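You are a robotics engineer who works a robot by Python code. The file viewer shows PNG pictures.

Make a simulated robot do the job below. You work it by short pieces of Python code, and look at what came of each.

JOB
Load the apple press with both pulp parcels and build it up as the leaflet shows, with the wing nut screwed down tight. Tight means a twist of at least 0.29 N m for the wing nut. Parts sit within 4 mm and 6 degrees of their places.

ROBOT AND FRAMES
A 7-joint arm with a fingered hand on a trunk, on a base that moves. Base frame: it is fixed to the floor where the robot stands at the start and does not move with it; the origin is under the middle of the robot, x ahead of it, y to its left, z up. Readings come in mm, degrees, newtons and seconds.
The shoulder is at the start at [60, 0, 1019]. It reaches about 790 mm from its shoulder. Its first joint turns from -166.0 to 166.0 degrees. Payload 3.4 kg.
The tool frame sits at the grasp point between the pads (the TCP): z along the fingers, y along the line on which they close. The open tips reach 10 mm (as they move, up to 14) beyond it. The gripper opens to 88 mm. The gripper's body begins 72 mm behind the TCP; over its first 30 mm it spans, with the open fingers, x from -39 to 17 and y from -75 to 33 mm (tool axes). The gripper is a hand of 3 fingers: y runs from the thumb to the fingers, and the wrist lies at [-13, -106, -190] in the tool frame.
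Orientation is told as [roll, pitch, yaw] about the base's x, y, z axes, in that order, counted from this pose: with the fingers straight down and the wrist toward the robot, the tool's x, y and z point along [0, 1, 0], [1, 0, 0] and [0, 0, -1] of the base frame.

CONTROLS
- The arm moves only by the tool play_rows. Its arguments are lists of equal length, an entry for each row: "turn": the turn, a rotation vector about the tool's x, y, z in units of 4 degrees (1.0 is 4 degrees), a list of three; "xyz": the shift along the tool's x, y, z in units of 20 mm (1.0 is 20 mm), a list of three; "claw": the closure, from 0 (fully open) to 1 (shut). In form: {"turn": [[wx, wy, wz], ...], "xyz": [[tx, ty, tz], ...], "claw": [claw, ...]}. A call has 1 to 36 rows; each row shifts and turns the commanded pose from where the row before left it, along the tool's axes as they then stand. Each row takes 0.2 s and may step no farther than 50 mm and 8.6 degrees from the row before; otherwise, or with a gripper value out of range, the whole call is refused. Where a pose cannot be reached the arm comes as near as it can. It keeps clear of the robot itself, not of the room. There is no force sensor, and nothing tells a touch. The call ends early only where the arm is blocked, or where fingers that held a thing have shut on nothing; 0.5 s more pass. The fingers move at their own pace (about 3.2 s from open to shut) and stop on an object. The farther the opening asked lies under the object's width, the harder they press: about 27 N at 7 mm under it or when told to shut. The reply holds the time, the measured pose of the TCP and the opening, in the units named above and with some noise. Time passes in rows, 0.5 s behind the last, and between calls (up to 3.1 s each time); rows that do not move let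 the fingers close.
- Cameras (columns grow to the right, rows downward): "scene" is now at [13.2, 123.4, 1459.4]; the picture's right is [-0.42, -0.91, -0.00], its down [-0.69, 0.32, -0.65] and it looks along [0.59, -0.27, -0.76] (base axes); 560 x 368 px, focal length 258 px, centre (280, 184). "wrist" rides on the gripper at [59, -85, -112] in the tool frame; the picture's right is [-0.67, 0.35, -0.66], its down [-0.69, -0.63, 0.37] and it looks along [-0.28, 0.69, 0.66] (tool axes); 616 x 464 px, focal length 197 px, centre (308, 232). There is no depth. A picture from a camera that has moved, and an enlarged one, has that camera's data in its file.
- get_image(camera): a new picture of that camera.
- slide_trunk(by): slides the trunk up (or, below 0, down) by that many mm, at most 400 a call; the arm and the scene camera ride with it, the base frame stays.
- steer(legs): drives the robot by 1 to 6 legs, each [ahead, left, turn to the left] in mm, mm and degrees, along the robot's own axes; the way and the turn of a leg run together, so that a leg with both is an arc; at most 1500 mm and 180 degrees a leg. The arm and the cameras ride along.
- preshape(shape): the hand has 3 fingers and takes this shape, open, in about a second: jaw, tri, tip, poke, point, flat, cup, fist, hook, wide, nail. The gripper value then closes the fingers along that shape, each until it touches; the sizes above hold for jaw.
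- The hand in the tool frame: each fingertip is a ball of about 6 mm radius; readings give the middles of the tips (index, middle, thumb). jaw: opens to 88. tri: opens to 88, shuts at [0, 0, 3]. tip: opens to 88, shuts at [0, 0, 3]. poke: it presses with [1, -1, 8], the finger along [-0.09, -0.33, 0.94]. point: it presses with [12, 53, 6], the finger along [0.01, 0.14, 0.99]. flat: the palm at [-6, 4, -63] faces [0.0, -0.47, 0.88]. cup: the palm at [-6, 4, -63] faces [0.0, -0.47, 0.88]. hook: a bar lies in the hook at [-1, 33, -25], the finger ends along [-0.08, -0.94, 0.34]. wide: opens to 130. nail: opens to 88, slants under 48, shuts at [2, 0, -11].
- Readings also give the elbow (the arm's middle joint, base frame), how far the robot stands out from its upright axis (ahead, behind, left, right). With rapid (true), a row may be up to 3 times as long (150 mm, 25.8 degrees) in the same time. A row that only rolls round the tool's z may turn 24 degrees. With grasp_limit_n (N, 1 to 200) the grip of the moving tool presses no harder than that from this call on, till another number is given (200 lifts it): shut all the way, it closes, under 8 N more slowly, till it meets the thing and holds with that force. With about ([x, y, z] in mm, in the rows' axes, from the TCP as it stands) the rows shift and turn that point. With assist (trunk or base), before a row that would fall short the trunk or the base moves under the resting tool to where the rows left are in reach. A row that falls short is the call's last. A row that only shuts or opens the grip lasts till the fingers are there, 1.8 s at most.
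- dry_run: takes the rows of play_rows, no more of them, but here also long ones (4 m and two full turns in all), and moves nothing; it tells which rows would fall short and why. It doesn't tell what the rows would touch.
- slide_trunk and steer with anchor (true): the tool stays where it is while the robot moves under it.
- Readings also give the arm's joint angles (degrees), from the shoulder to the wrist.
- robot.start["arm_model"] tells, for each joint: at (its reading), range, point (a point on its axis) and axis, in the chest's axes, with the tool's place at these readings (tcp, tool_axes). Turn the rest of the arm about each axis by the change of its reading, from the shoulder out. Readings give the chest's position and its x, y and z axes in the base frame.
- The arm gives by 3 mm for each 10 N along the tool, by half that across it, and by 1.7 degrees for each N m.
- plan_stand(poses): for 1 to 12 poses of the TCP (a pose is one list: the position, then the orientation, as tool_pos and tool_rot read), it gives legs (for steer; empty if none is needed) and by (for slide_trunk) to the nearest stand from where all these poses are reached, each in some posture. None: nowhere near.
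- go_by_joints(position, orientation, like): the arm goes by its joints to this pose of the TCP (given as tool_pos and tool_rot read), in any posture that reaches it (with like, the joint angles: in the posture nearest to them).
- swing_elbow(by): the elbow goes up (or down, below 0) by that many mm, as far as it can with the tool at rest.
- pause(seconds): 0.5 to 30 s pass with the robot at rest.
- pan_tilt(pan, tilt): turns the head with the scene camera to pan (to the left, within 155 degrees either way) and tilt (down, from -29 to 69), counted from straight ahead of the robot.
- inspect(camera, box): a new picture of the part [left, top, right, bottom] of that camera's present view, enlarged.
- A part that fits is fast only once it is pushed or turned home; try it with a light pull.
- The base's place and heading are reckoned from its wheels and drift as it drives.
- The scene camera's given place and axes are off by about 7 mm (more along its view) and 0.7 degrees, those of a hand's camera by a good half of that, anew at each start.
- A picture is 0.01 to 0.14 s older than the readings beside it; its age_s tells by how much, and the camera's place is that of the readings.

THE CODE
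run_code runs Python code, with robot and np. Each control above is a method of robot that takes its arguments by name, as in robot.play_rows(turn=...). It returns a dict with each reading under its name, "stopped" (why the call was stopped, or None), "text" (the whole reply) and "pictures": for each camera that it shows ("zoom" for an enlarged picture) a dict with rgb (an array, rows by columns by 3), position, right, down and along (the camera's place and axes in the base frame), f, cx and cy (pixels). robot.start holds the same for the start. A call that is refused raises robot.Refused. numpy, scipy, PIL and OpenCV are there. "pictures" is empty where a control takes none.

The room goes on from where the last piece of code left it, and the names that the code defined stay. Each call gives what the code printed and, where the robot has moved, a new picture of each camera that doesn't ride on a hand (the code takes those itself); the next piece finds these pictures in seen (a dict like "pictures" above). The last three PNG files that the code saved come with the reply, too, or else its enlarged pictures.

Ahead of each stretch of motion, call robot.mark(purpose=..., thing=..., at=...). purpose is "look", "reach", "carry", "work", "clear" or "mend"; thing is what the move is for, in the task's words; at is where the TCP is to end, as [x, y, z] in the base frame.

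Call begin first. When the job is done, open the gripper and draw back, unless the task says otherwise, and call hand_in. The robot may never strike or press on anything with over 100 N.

Request:
begin()

```text
The code runs in /workdir/runs/start0.
time_s: 0.0
tool_pos: [136.6, -341.3, 1090.2]
tool_rot: [-0.1, -0.1, -0.1]
gripper_width: 87.5
shape: jaw
fingertips: [[5.3, 48.6, 2.2], [-8.8, 49.6, 3.2], [-0.6, -49.0, 0.8]]
joint angles: [-8.8, -25.4, -83.7, 94.4, 10.8, 79.1, -77.5]
elbow: [-42.5, -49.9, 1254.4]
trunk travel left (down, up): [-492.0, 98.0]
robot x, y, heading: [-0.3, -0.8, 0.0]
stands out: [245.0, 245.0, 239.0, 395.0]
chest position: [-1.4, -0.4, 1019.1]
chest axes: [[1.0, 0.0, 0.0011], [0.0, 1.0, 0.0], [-0.0011, 0.0, 1.0]]
head pan, tilt: [-24.8, 49.8]
at 0 s; pictures: scene
```

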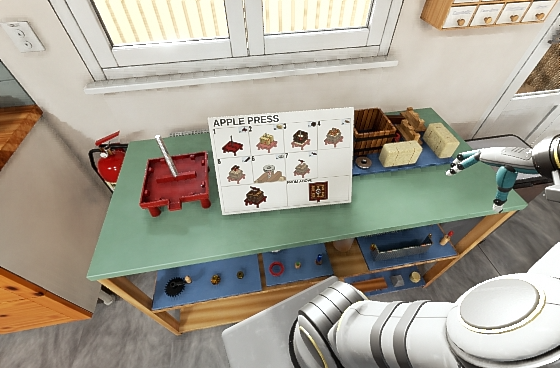

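```python
print(robot.start.keys())
print(robot.start['arm_model'])
r=robot.inspect(camera="scene", box=[200,100,364,220])
print(r['text'])
print(r['pictures']['zoom']['rgb'].shape)
r2=robot.inspect(camera="scene", box=[345,95,475,185])
r3=robot.inspect(camera="scene", box=[120,125,240,225])
```

```text
dict_keys(['stopped', 'text', 'time_s', 'tool_pos', 'tool_rot', 'gripper_width', 'shape', 'fingertips', 'joint angles', 'elbow', 'trunk travel left (down, up)', 'robot x, y, heading', 'stands out', 'chest position', 'chest axes', 'head pan, tilt', 'pictures', 'arm_model'])
{'at': [-8.81, -25.4, -83.66, 94.4, 10.77, 79.06, -77.52], 'range': [[-164.0, 164.0], [-84.0, 118.0], [-147.0, 147.0], [2.0, 147.0], [-164.0, 164.0], [-115.0, 115.0], [-172.0, 172.0]], 'point': [[60.9, 0.0, -153.2], [61.1, 0.0, 0.3], [28.1, -5.2, 70.9], [-40.4, -50.2, 237.2], [-26.1, -150.4, 266.0], [33.6, -352.9, 261.3], [75.7, -353.0, 205.3]], 'axis': [[-0.0011, 0.0, -1.0], [-0.1531, 0.9882, 0.0002], [-0.4228, -0.0657, 0.9038], [0.8708, 0.2467, 0.4253], [0.2826, -0.959, -0.0224], [0.7803, 0.2162, 0.5868], [0.6014, -0.002, -0.7989]], 'slides': [False, False, False, False, False, False, False], 'tcp': [139.4, -340.7, 71.4], 'tool_axes': [[0.0011, 1.0, -0.0017], [1.0, -0.0011, -0.0005], [-0.0005, -0.0017, -1.0]]}
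3.07 times; it has an f, cx and cy of its own
(368, 560, 3)
at 0 s; pictures: 002_zoom.png, 003_zoom.png, 004_zoom.png
```

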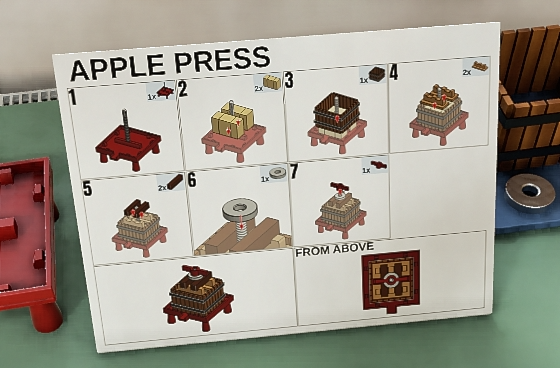

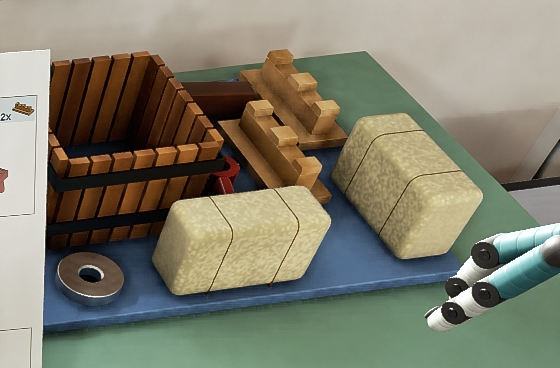

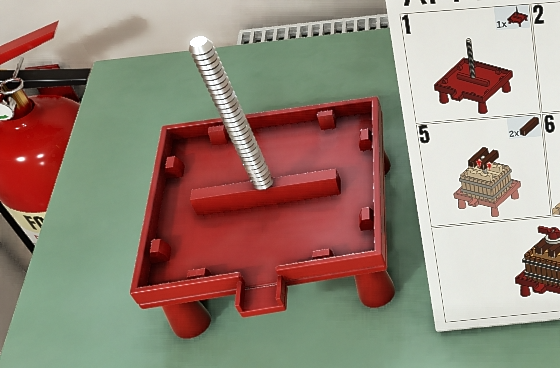

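```python
from PIL import Image
def zoom(box,name=None,cam="scene",up=2):
    r=robot.inspect(camera=cam, box=list(box))
    p=r['pictures']['zoom']
    if name:
        im=Image.fromarray(p['rgb']); im=im.resize((im.width*up,im.height*up),Image.LANCZOS); im.save(name)
    return p
a=zoom([208,118,288,170],'a.png')
b=zoom([278,112,358,164],'b.png')
c=zoom([210,146,290,198],'c.png')
```

```text
at 0 s; pictures: a.png, b.png, c.png
```

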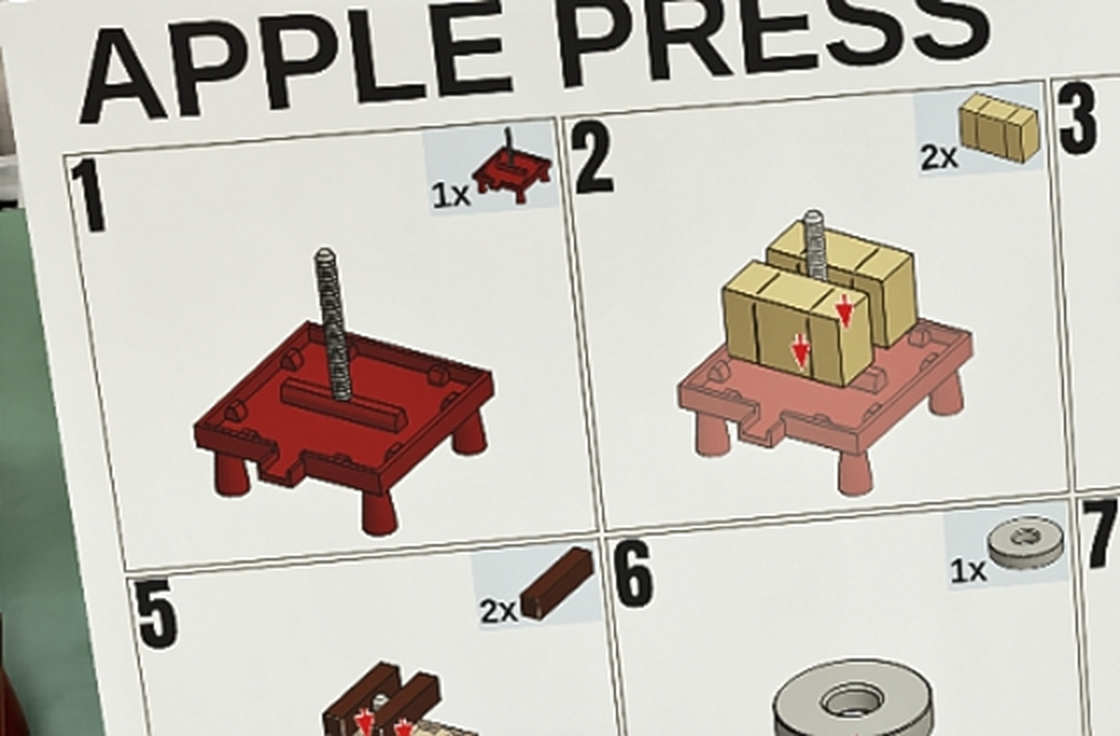

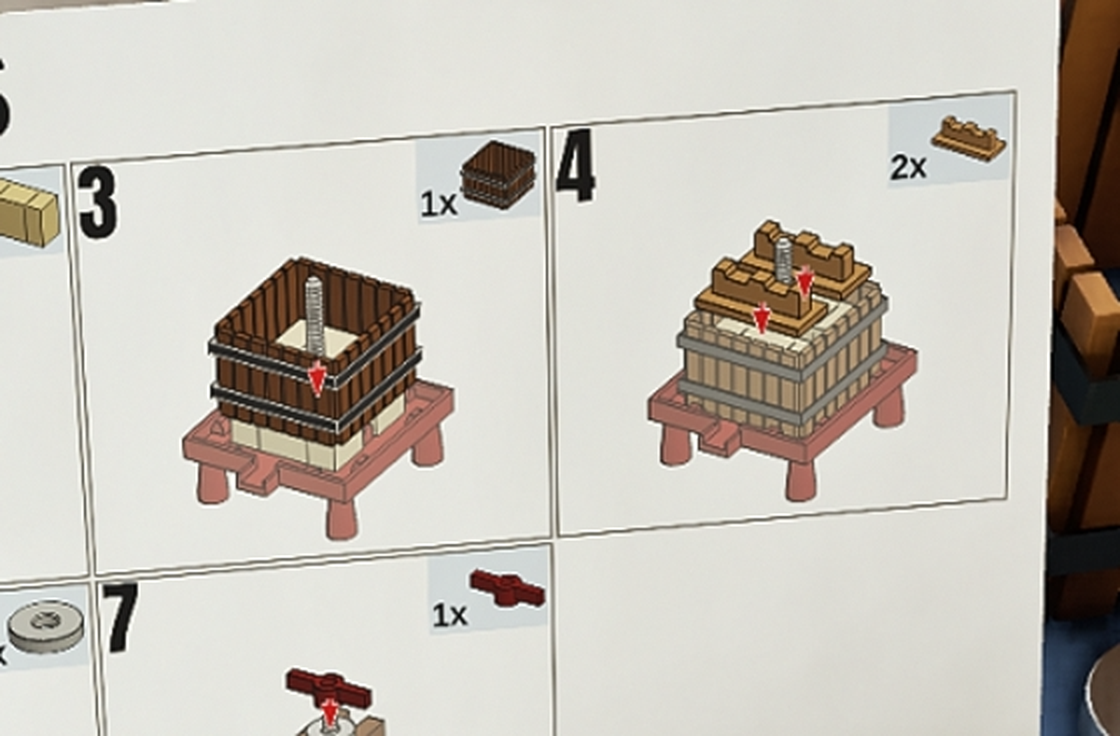

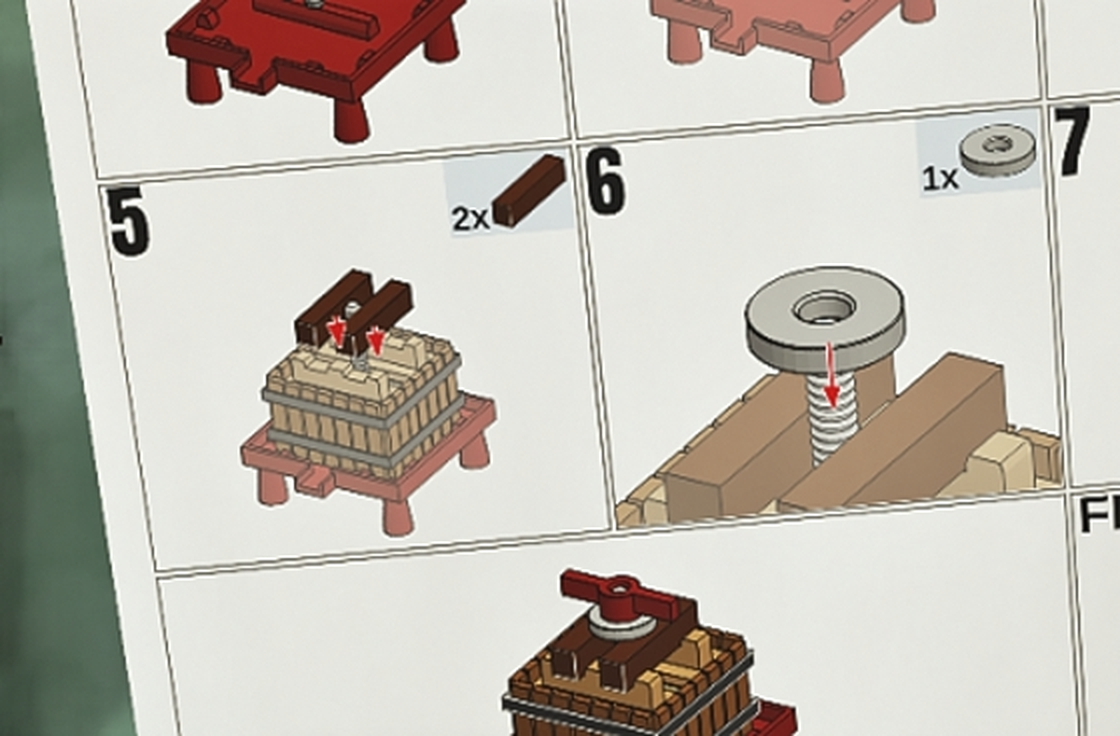

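```python
a=zoom([226,176,286,216],'a.png')
b=zoom([285,168,345,208],'b.png')
c=zoom([275,146,335,186],'c.png')
print({k:v for k,v in a.items() if k!='rgb'})
```

```text
{'position': array([  13.2,  123.4, 1459.4]), 'right': array([-4.194e-01, -9.078e-01, -4.000e-04]), 'down': array([-0.6928,  0.3204, -0.646 ]), 'along': array([ 0.5866, -0.2706, -0.7633]), 'f': 2377.5, 'cx': 500.8, 'cy': 73.6, 'age_s': 0.039}
at 0 s; pictures: a.png, b.png, c.png
```

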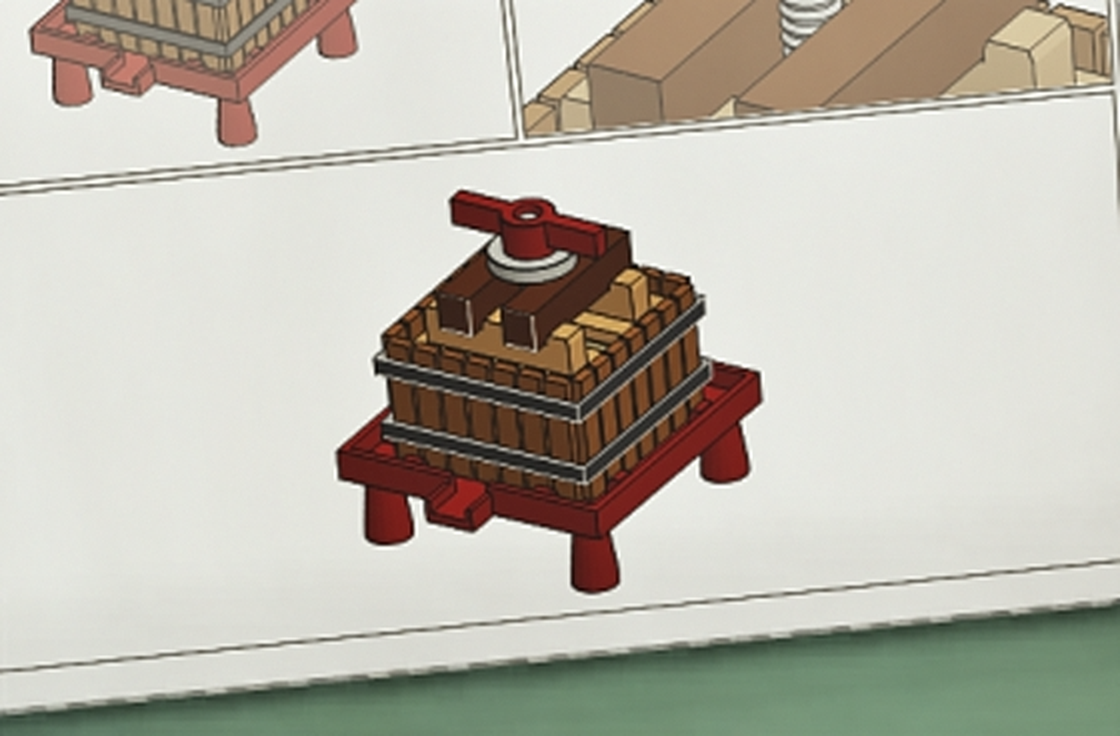

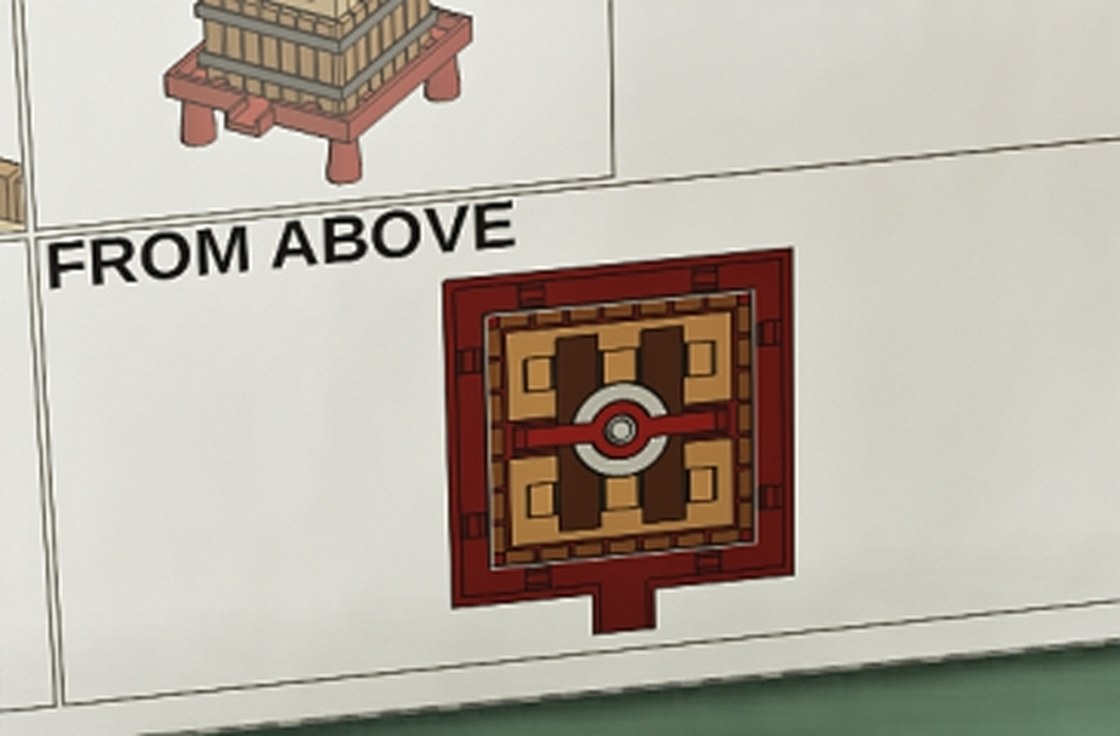

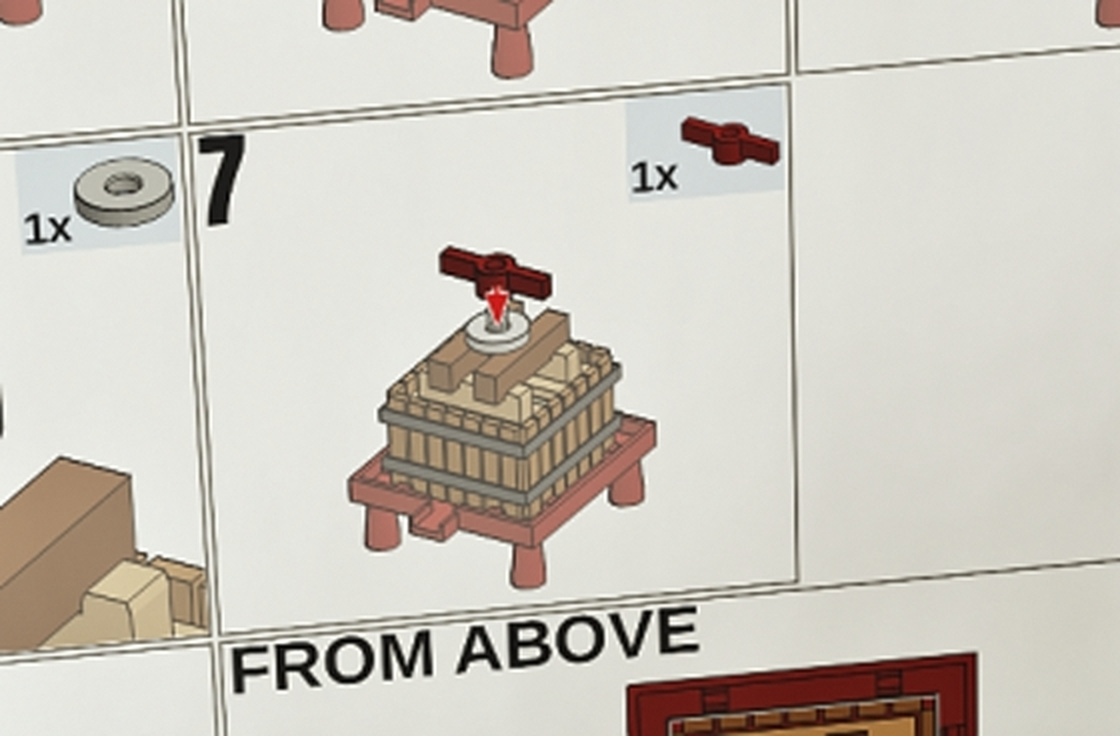

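```python
a=zoom([375,100,445,146],'a.png')
b=zoom([345,100,425,176],'b.png')
w=robot.get_image(camera='wrist')['pictures']['wrist']
Image.fromarray(w['rgb']).save('c.png')
print({k:v for k,v in w.items() if k!='rgb'})
```

```text
{'position': array([  52.9, -280.7, 1202.2]), 'right': array([ 0.346 , -0.6686,  0.6583]), 'down': array([-0.6297, -0.6856, -0.3654]), 'along': array([ 0.6956, -0.2881, -0.6582]), 'f': 196.7, 'cx': 308.0, 'cy': 232.0, 'age_s': 0.016}
at 0 s; pictures: a.png, b.png, c.png
```

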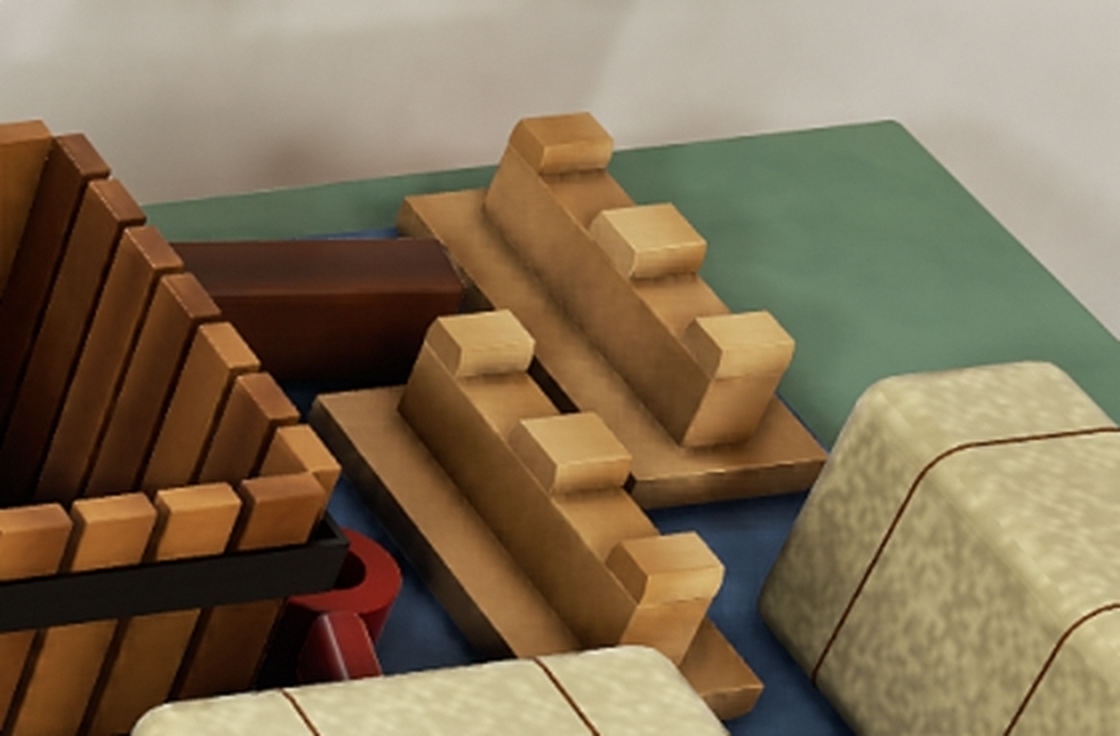

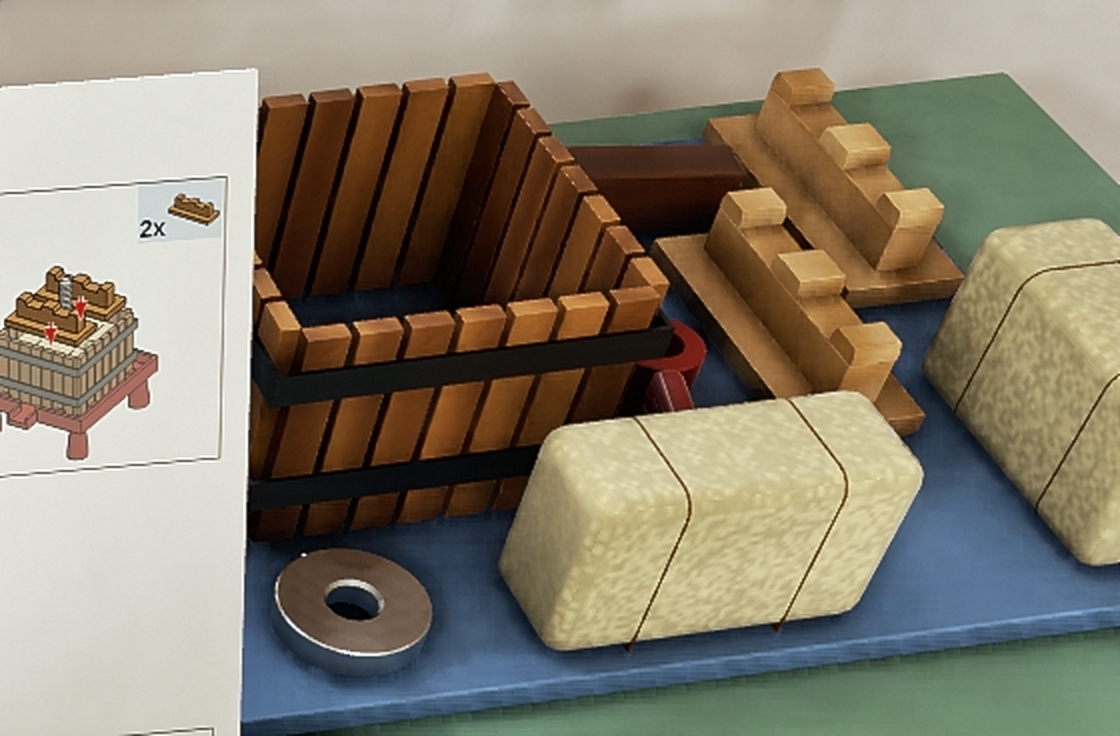

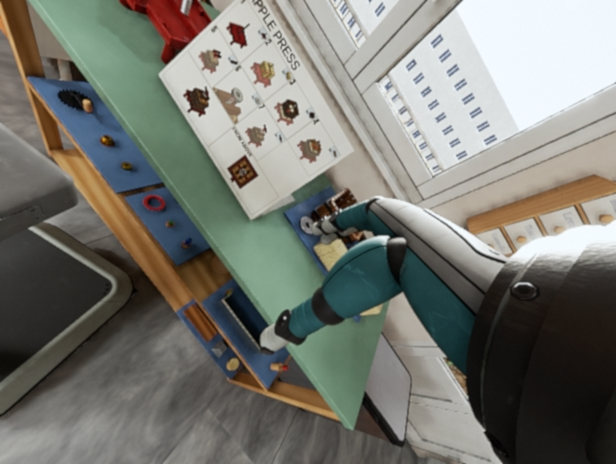

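```python
import cv2, pickle
from scipy.spatial.transform import Rotation as Rot
def ray(p,u,v):
    d=np.array(p['along'])+np.array(p['right'])*(u-p['cx'])/p['f']+np.array(p['down'])*(v-p['cy'])/p['f']
    return np.array(p['position'],float), d/np.linalg.norm(d)
def onz(p,u,v,z):
    o,d=ray(p,u,v); return o+d*(z-o[2])/d[2]
def proj(p,X):
    X=np.atleast_2d(np.array(X,float))-np.array(p['position'])
    M=np.array([p['right'],p['down'],p['along']]).T
    c=np.linalg.solve(M,X.T).T
    return np.c_[p['cx']+p['f']*c[:,0]/c[:,2],p['cy']+p['f']*c[:,1]/c[:,2]]
def tri(*obs):
    A=np.zeros((3,3));b=np.zeros(3);rs=[]
    for p,u,v in obs:
        o,d=ray(p,u,v);P=np.eye(3)-np.outer(d,d);A+=P;b+=P@o;rs.append((o,P))
    X=np.linalg.solve(A,b)
    return X,[round(float(np.linalg.norm(P@(X-o))),1) for o,P in rs]
np.set_printoptions(precision=2,suppress=True,linewidth=150)
s0=robot.get_image(camera='scene')['pictures']['scene']; w0=w
wa=zoom([150,0,400,240],'a.png','wrist')
wb=zoom([240,170,440,440],'b.png','wrist')
Image.fromarray(s0['rgb']).resize((1680,1104),Image.LANCZOS).save('c.png')
for p in (wa,wb): print(p['rgb'].shape,p['f'],p['cx'],p['cy'])
```

```text
(464, 616, 3) 380.2 371.8 448.5
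(464, 616, 3) 338.0 253.0 106.5
at 0 s; pictures: a.png, b.png, c.png
```

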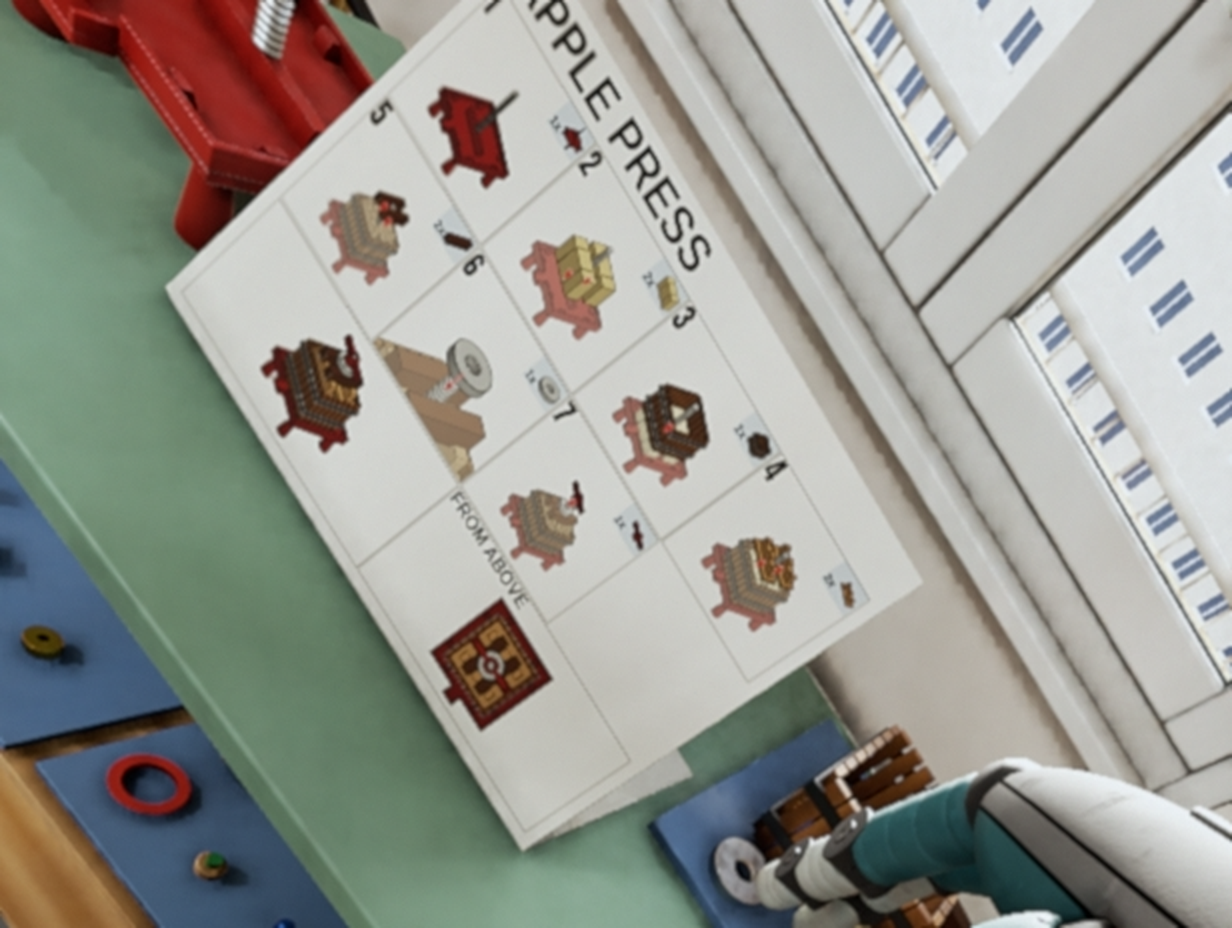

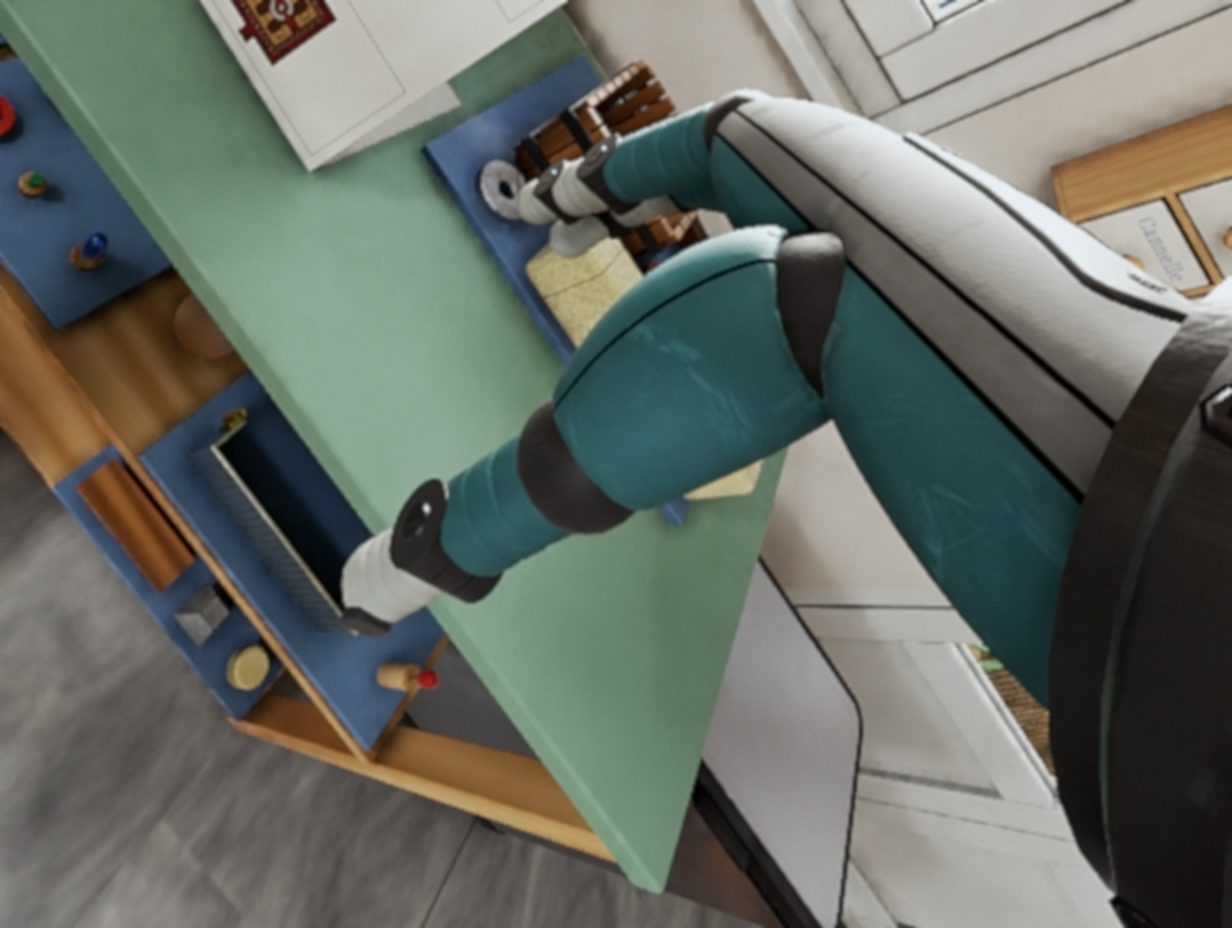

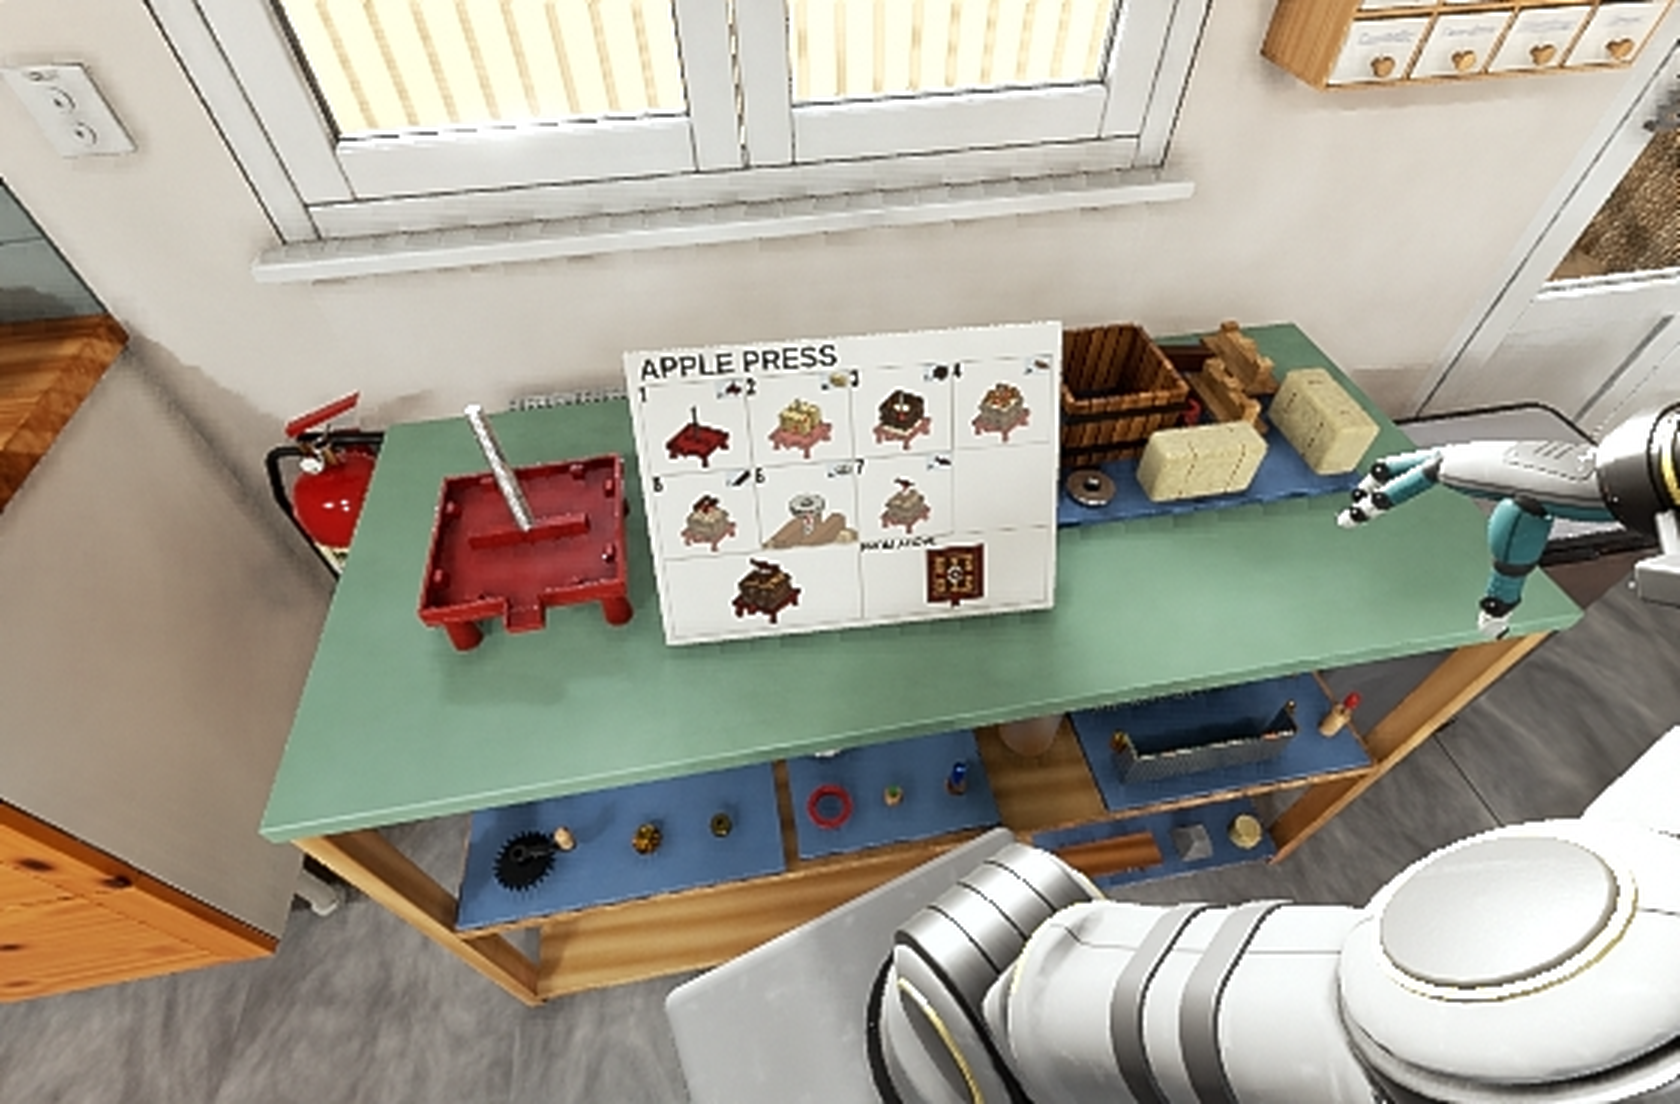

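```python
def T(a,b):
    return tri((s0,a[0]/3,a[1]/3),(b[0],b[1]/2,b[2]/2))
for n,a,b in [('leaf BL',(667,644),(wa,166,288)),('leaf BR',(1053,607),(wa,523,850)),('leaf TR',(1061,321),(wa,922,581)),
 ('washer',(1091,485),(wa,745,868)),('spindle foot',(527,526),(wa,268,50)),('bench FR',(1583,612),(wb,662,885)),('above',(955,574),(wa,490,664)),('tray FR',(626,583),(wa,212,150))]:
    print(n,T(a,b))
```

```text
leaf BL (array([506.75,  97.09, 775.65]), [5.8, 5.8])
leaf BR (array([ 380.24, -305.93,  766.95]), [5.5, 5.5])
leaf TR (array([ 519.32, -348.83, 1037.62]), [7.4, 7.4])
washer (array([ 502.16, -442.8 ,  792.39]), [7.4, 7.4])
spindle foot (array([665.65, 190.78, 849.42]), [8.6, 8.6])
bench FR (array([  156.19, -1074.82,   586.75]), [2.5, 2.5])
above (array([ 434.57, -206.31,  816.6 ]), [5.8, 5.8])
tray FR (array([544.12, 115.63, 847.41]), [6.2, 6.2])
at 0 s; pictures: none, as the robot has not moved
```

```python
for n,a in [('FL',(261,829)),('FR',(1583,612)),('BL',(386,424)),('BR',(1293,324)),('leafBL',(667,644)),('leafBR',(1053,607)),('leg FL',(464,645)),('legFR',(618,620)),('washer',(1091,490)),('parcel1',(1200,497)),('parcel2',(1335,472))]:
    print(n,onz(s0,a[0]/3,a[1]/3,770))
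print('leaf TL',onz(s0,625/3,353/3,1037))
print('cab',onz(s0,275/3,950/3,0),onz(s0,540/3,1003/3,0),onz(s0,1275/3,862/3,0))
print(robot.plan_stand(poses=[[665,190,1000,0,0,-17],[500,-443,790,0,0,-17],[560,-750,790,0,0,-17]]))
print(robot.plan_stand(poses=[[665,190,1000,0,0,0],[665,190,870,0,0,-17]]))
import inspect as insp
print([m for m in dir(robot) if not m.startswith('_')])
```

```text
FL [465.68 485.45 770.  ]
FR [ 124.19 -822.05  770.  ]
BL [1007.41  342.02  770.  ]
BR [ 668.64 -952.8   770.  ]
leafBL [504.04  98.79 770.  ]
leafBR [ 372.88 -300.26  770.  ]
leg FL [592.95 294.11 770.  ]
legFR [556.36 138.1  770.  ]
washer [ 503.51 -448.22  770.  ]
parcel1 [ 436.83 -563.37  770.  ]
parcel2 [ 399.3  -750.44  770.  ]
leaf TL [ 636.     51.93 1037.  ]
cab [728.56 864.04   0.  ] [456.34 465.67   0.  ] [ 119.18 -807.61    0.  ]
{'stopped': None, 'text': 'legs: None\nby: None', 'legs': None, 'by': None, 'pictures': {}}
{'stopped': None, 'text': 'legs: [[75.0, 225.0, 0.0]]\nby: 0.0', 'legs': [[75.0, 225.0, 0.0]], 'by': 0.0, 'pictures': {}}
['Refused', 'start']
at 0 s; pictures: scene
```

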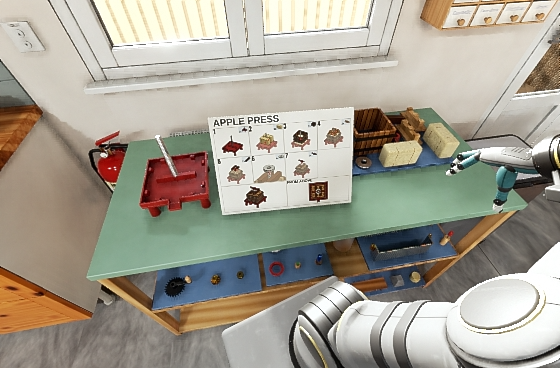

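```python
import time, os
print(os.cpu_count(), cv2.__version__)
def mosaic(cam,box,s=5):
    """stitched enlarged picture of box at scale s, as a picture dict"""
    W,H=(560,368) if cam=='scene' else (616,464)
    base=robot.get_image(camera=cam); p0=base['pictures'][cam]
    l,t,r_,b=box; tw,th=W/s,H/s
    nx=int(np.ceil((r_-l)/(tw-3))); ny=int(np.ceil((b-t)/(th-3)))
    out=np.zeros((int((b-t)*s),int((r_-l)*s),3),np.uint8)
    P=dict(p0); P['f']=p0['f']*s; P['cx']=(p0['cx']-l)*s; P['cy']=(p0['cy']-t)*s
    poses=[]
    for j in range(ny):
        for i in range(nx):
            x0=min(max(l-1+i*(tw-3),0),W-tw); y0=min(max(t-1+j*(th-3),0),H-th)
            z=robot.inspect(camera=cam,box=[x0,y0,x0+tw,y0+th])['pictures']['zoom']
            k=P['f']/z['f']
            M=np.array([[k,0,P['cx']-k*z['cx']+0.5*k-0.5],[0,k,P['cy']-k*z['cy']+0.5*k-0.5]])
            wv=cv2.warpAffine(z['rgb'],M,(out.shape[1],out.shape[0]),flags=cv2.INTER_CUBIC,borderMode=cv2.BORDER_REPLICATE)
            m=cv2.warpAffine(np.full((H,W),255,np.uint8),M,(out.shape[1],out.shape[0]))>250
            out[m]=wv[m]; poses.append(np.r_[z['position'],z['along'],z['f'],z['cx'],z['cy']])
    P['rgb']=out; P['cam']=cam; P['poses']=np.array(poses); P['read']={k:v for k,v in base.items() if k not in('pictures',)}
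    return P
t=time.time()
S0=mosaic('scene',[80,95,480,285],5)
print(time.time()-t); print(S0['poses']); print(S0['read'], s0['f'])
Image.fromarray(S0['rgb']).save('a.png')
```

```text
2 4.12.0
9.263560771942139
[[  13.2   123.4  1459.4     0.59   -0.27   -0.76 1292.1  1005.    450.  ]
 [  13.2   123.4  1459.4     0.59   -0.27   -0.76 1292.1   460.    450.  ]
 [  13.2   123.4  1459.4     0.59   -0.27   -0.76 1292.1   -85.    450.  ]
 [  13.2   123.4  1459.4     0.59   -0.27   -0.76 1292.1  -630.    450.  ]
 [  13.2   123.4  1459.4     0.59   -0.27   -0.76 1292.1  1005.     97.  ]
 [  13.2   123.4  1459.4     0.59   -0.27   -0.76 1292.1   460.     97.  ]
 [  13.2   123.4  1459.4     0.59   -0.27   -0.76 1292.1   -85.     97.  ]
 [  13.2   123.4  1459.4     0.59   -0.27   -0.76 1292.1  -630.     97.  ]
 [  13.2   123.4  1459.4     0.59   -0.27   -0.76 1292.1  1005.   -256.  ]
 [  13.2   123.4  1459.4     0.59   -0.27   -0.76 1292.1   460.   -256.  ]
 [  13.2   123.4  1459.4     0.59   -0.27   -0.76 1292.1   -85.   -256.  ]
 [  13.2   123.4  1459.4     0.59   -0.27   -0.76 1292.1  -630.   -256.  ]]
{'stopped': None, 'text': 'taken', 'taken': ''} 258.4
at 0 s; pictures: a.png
```

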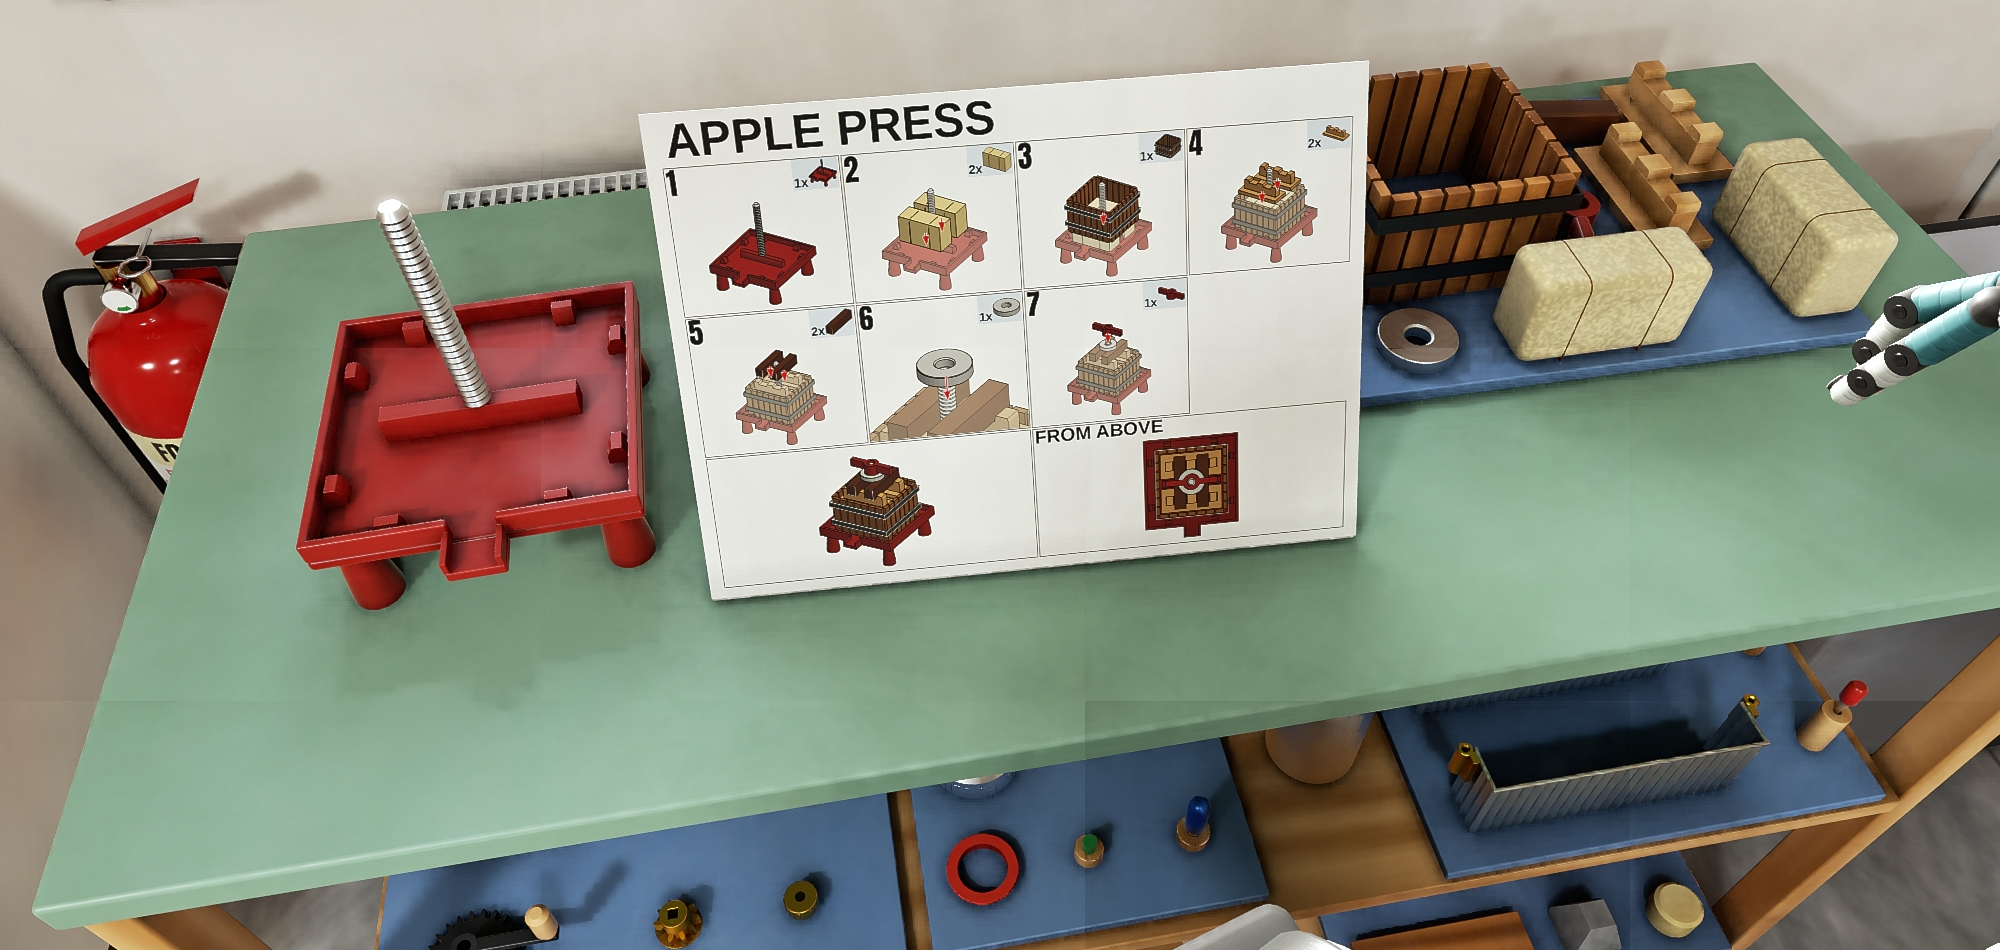

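```python
S0f=mosaic('scene',[0,0,560,368],4)
W0f=mosaic('wrist',[0,0,616,464],3)
R0={k:v for k,v in robot.start.items() if k!='pictures'}
pickle.dump((S0,S0f,W0f,R0),open('v0.pkl','wb'))
Image.fromarray(S0f['rgb']).save('a.png');Image.fromarray(W0f['rgb']).save('b.png')
H0=zoom([435,130,535,220],'c.png')
```

```text
at 0 s; pictures: b.png, c.png
```

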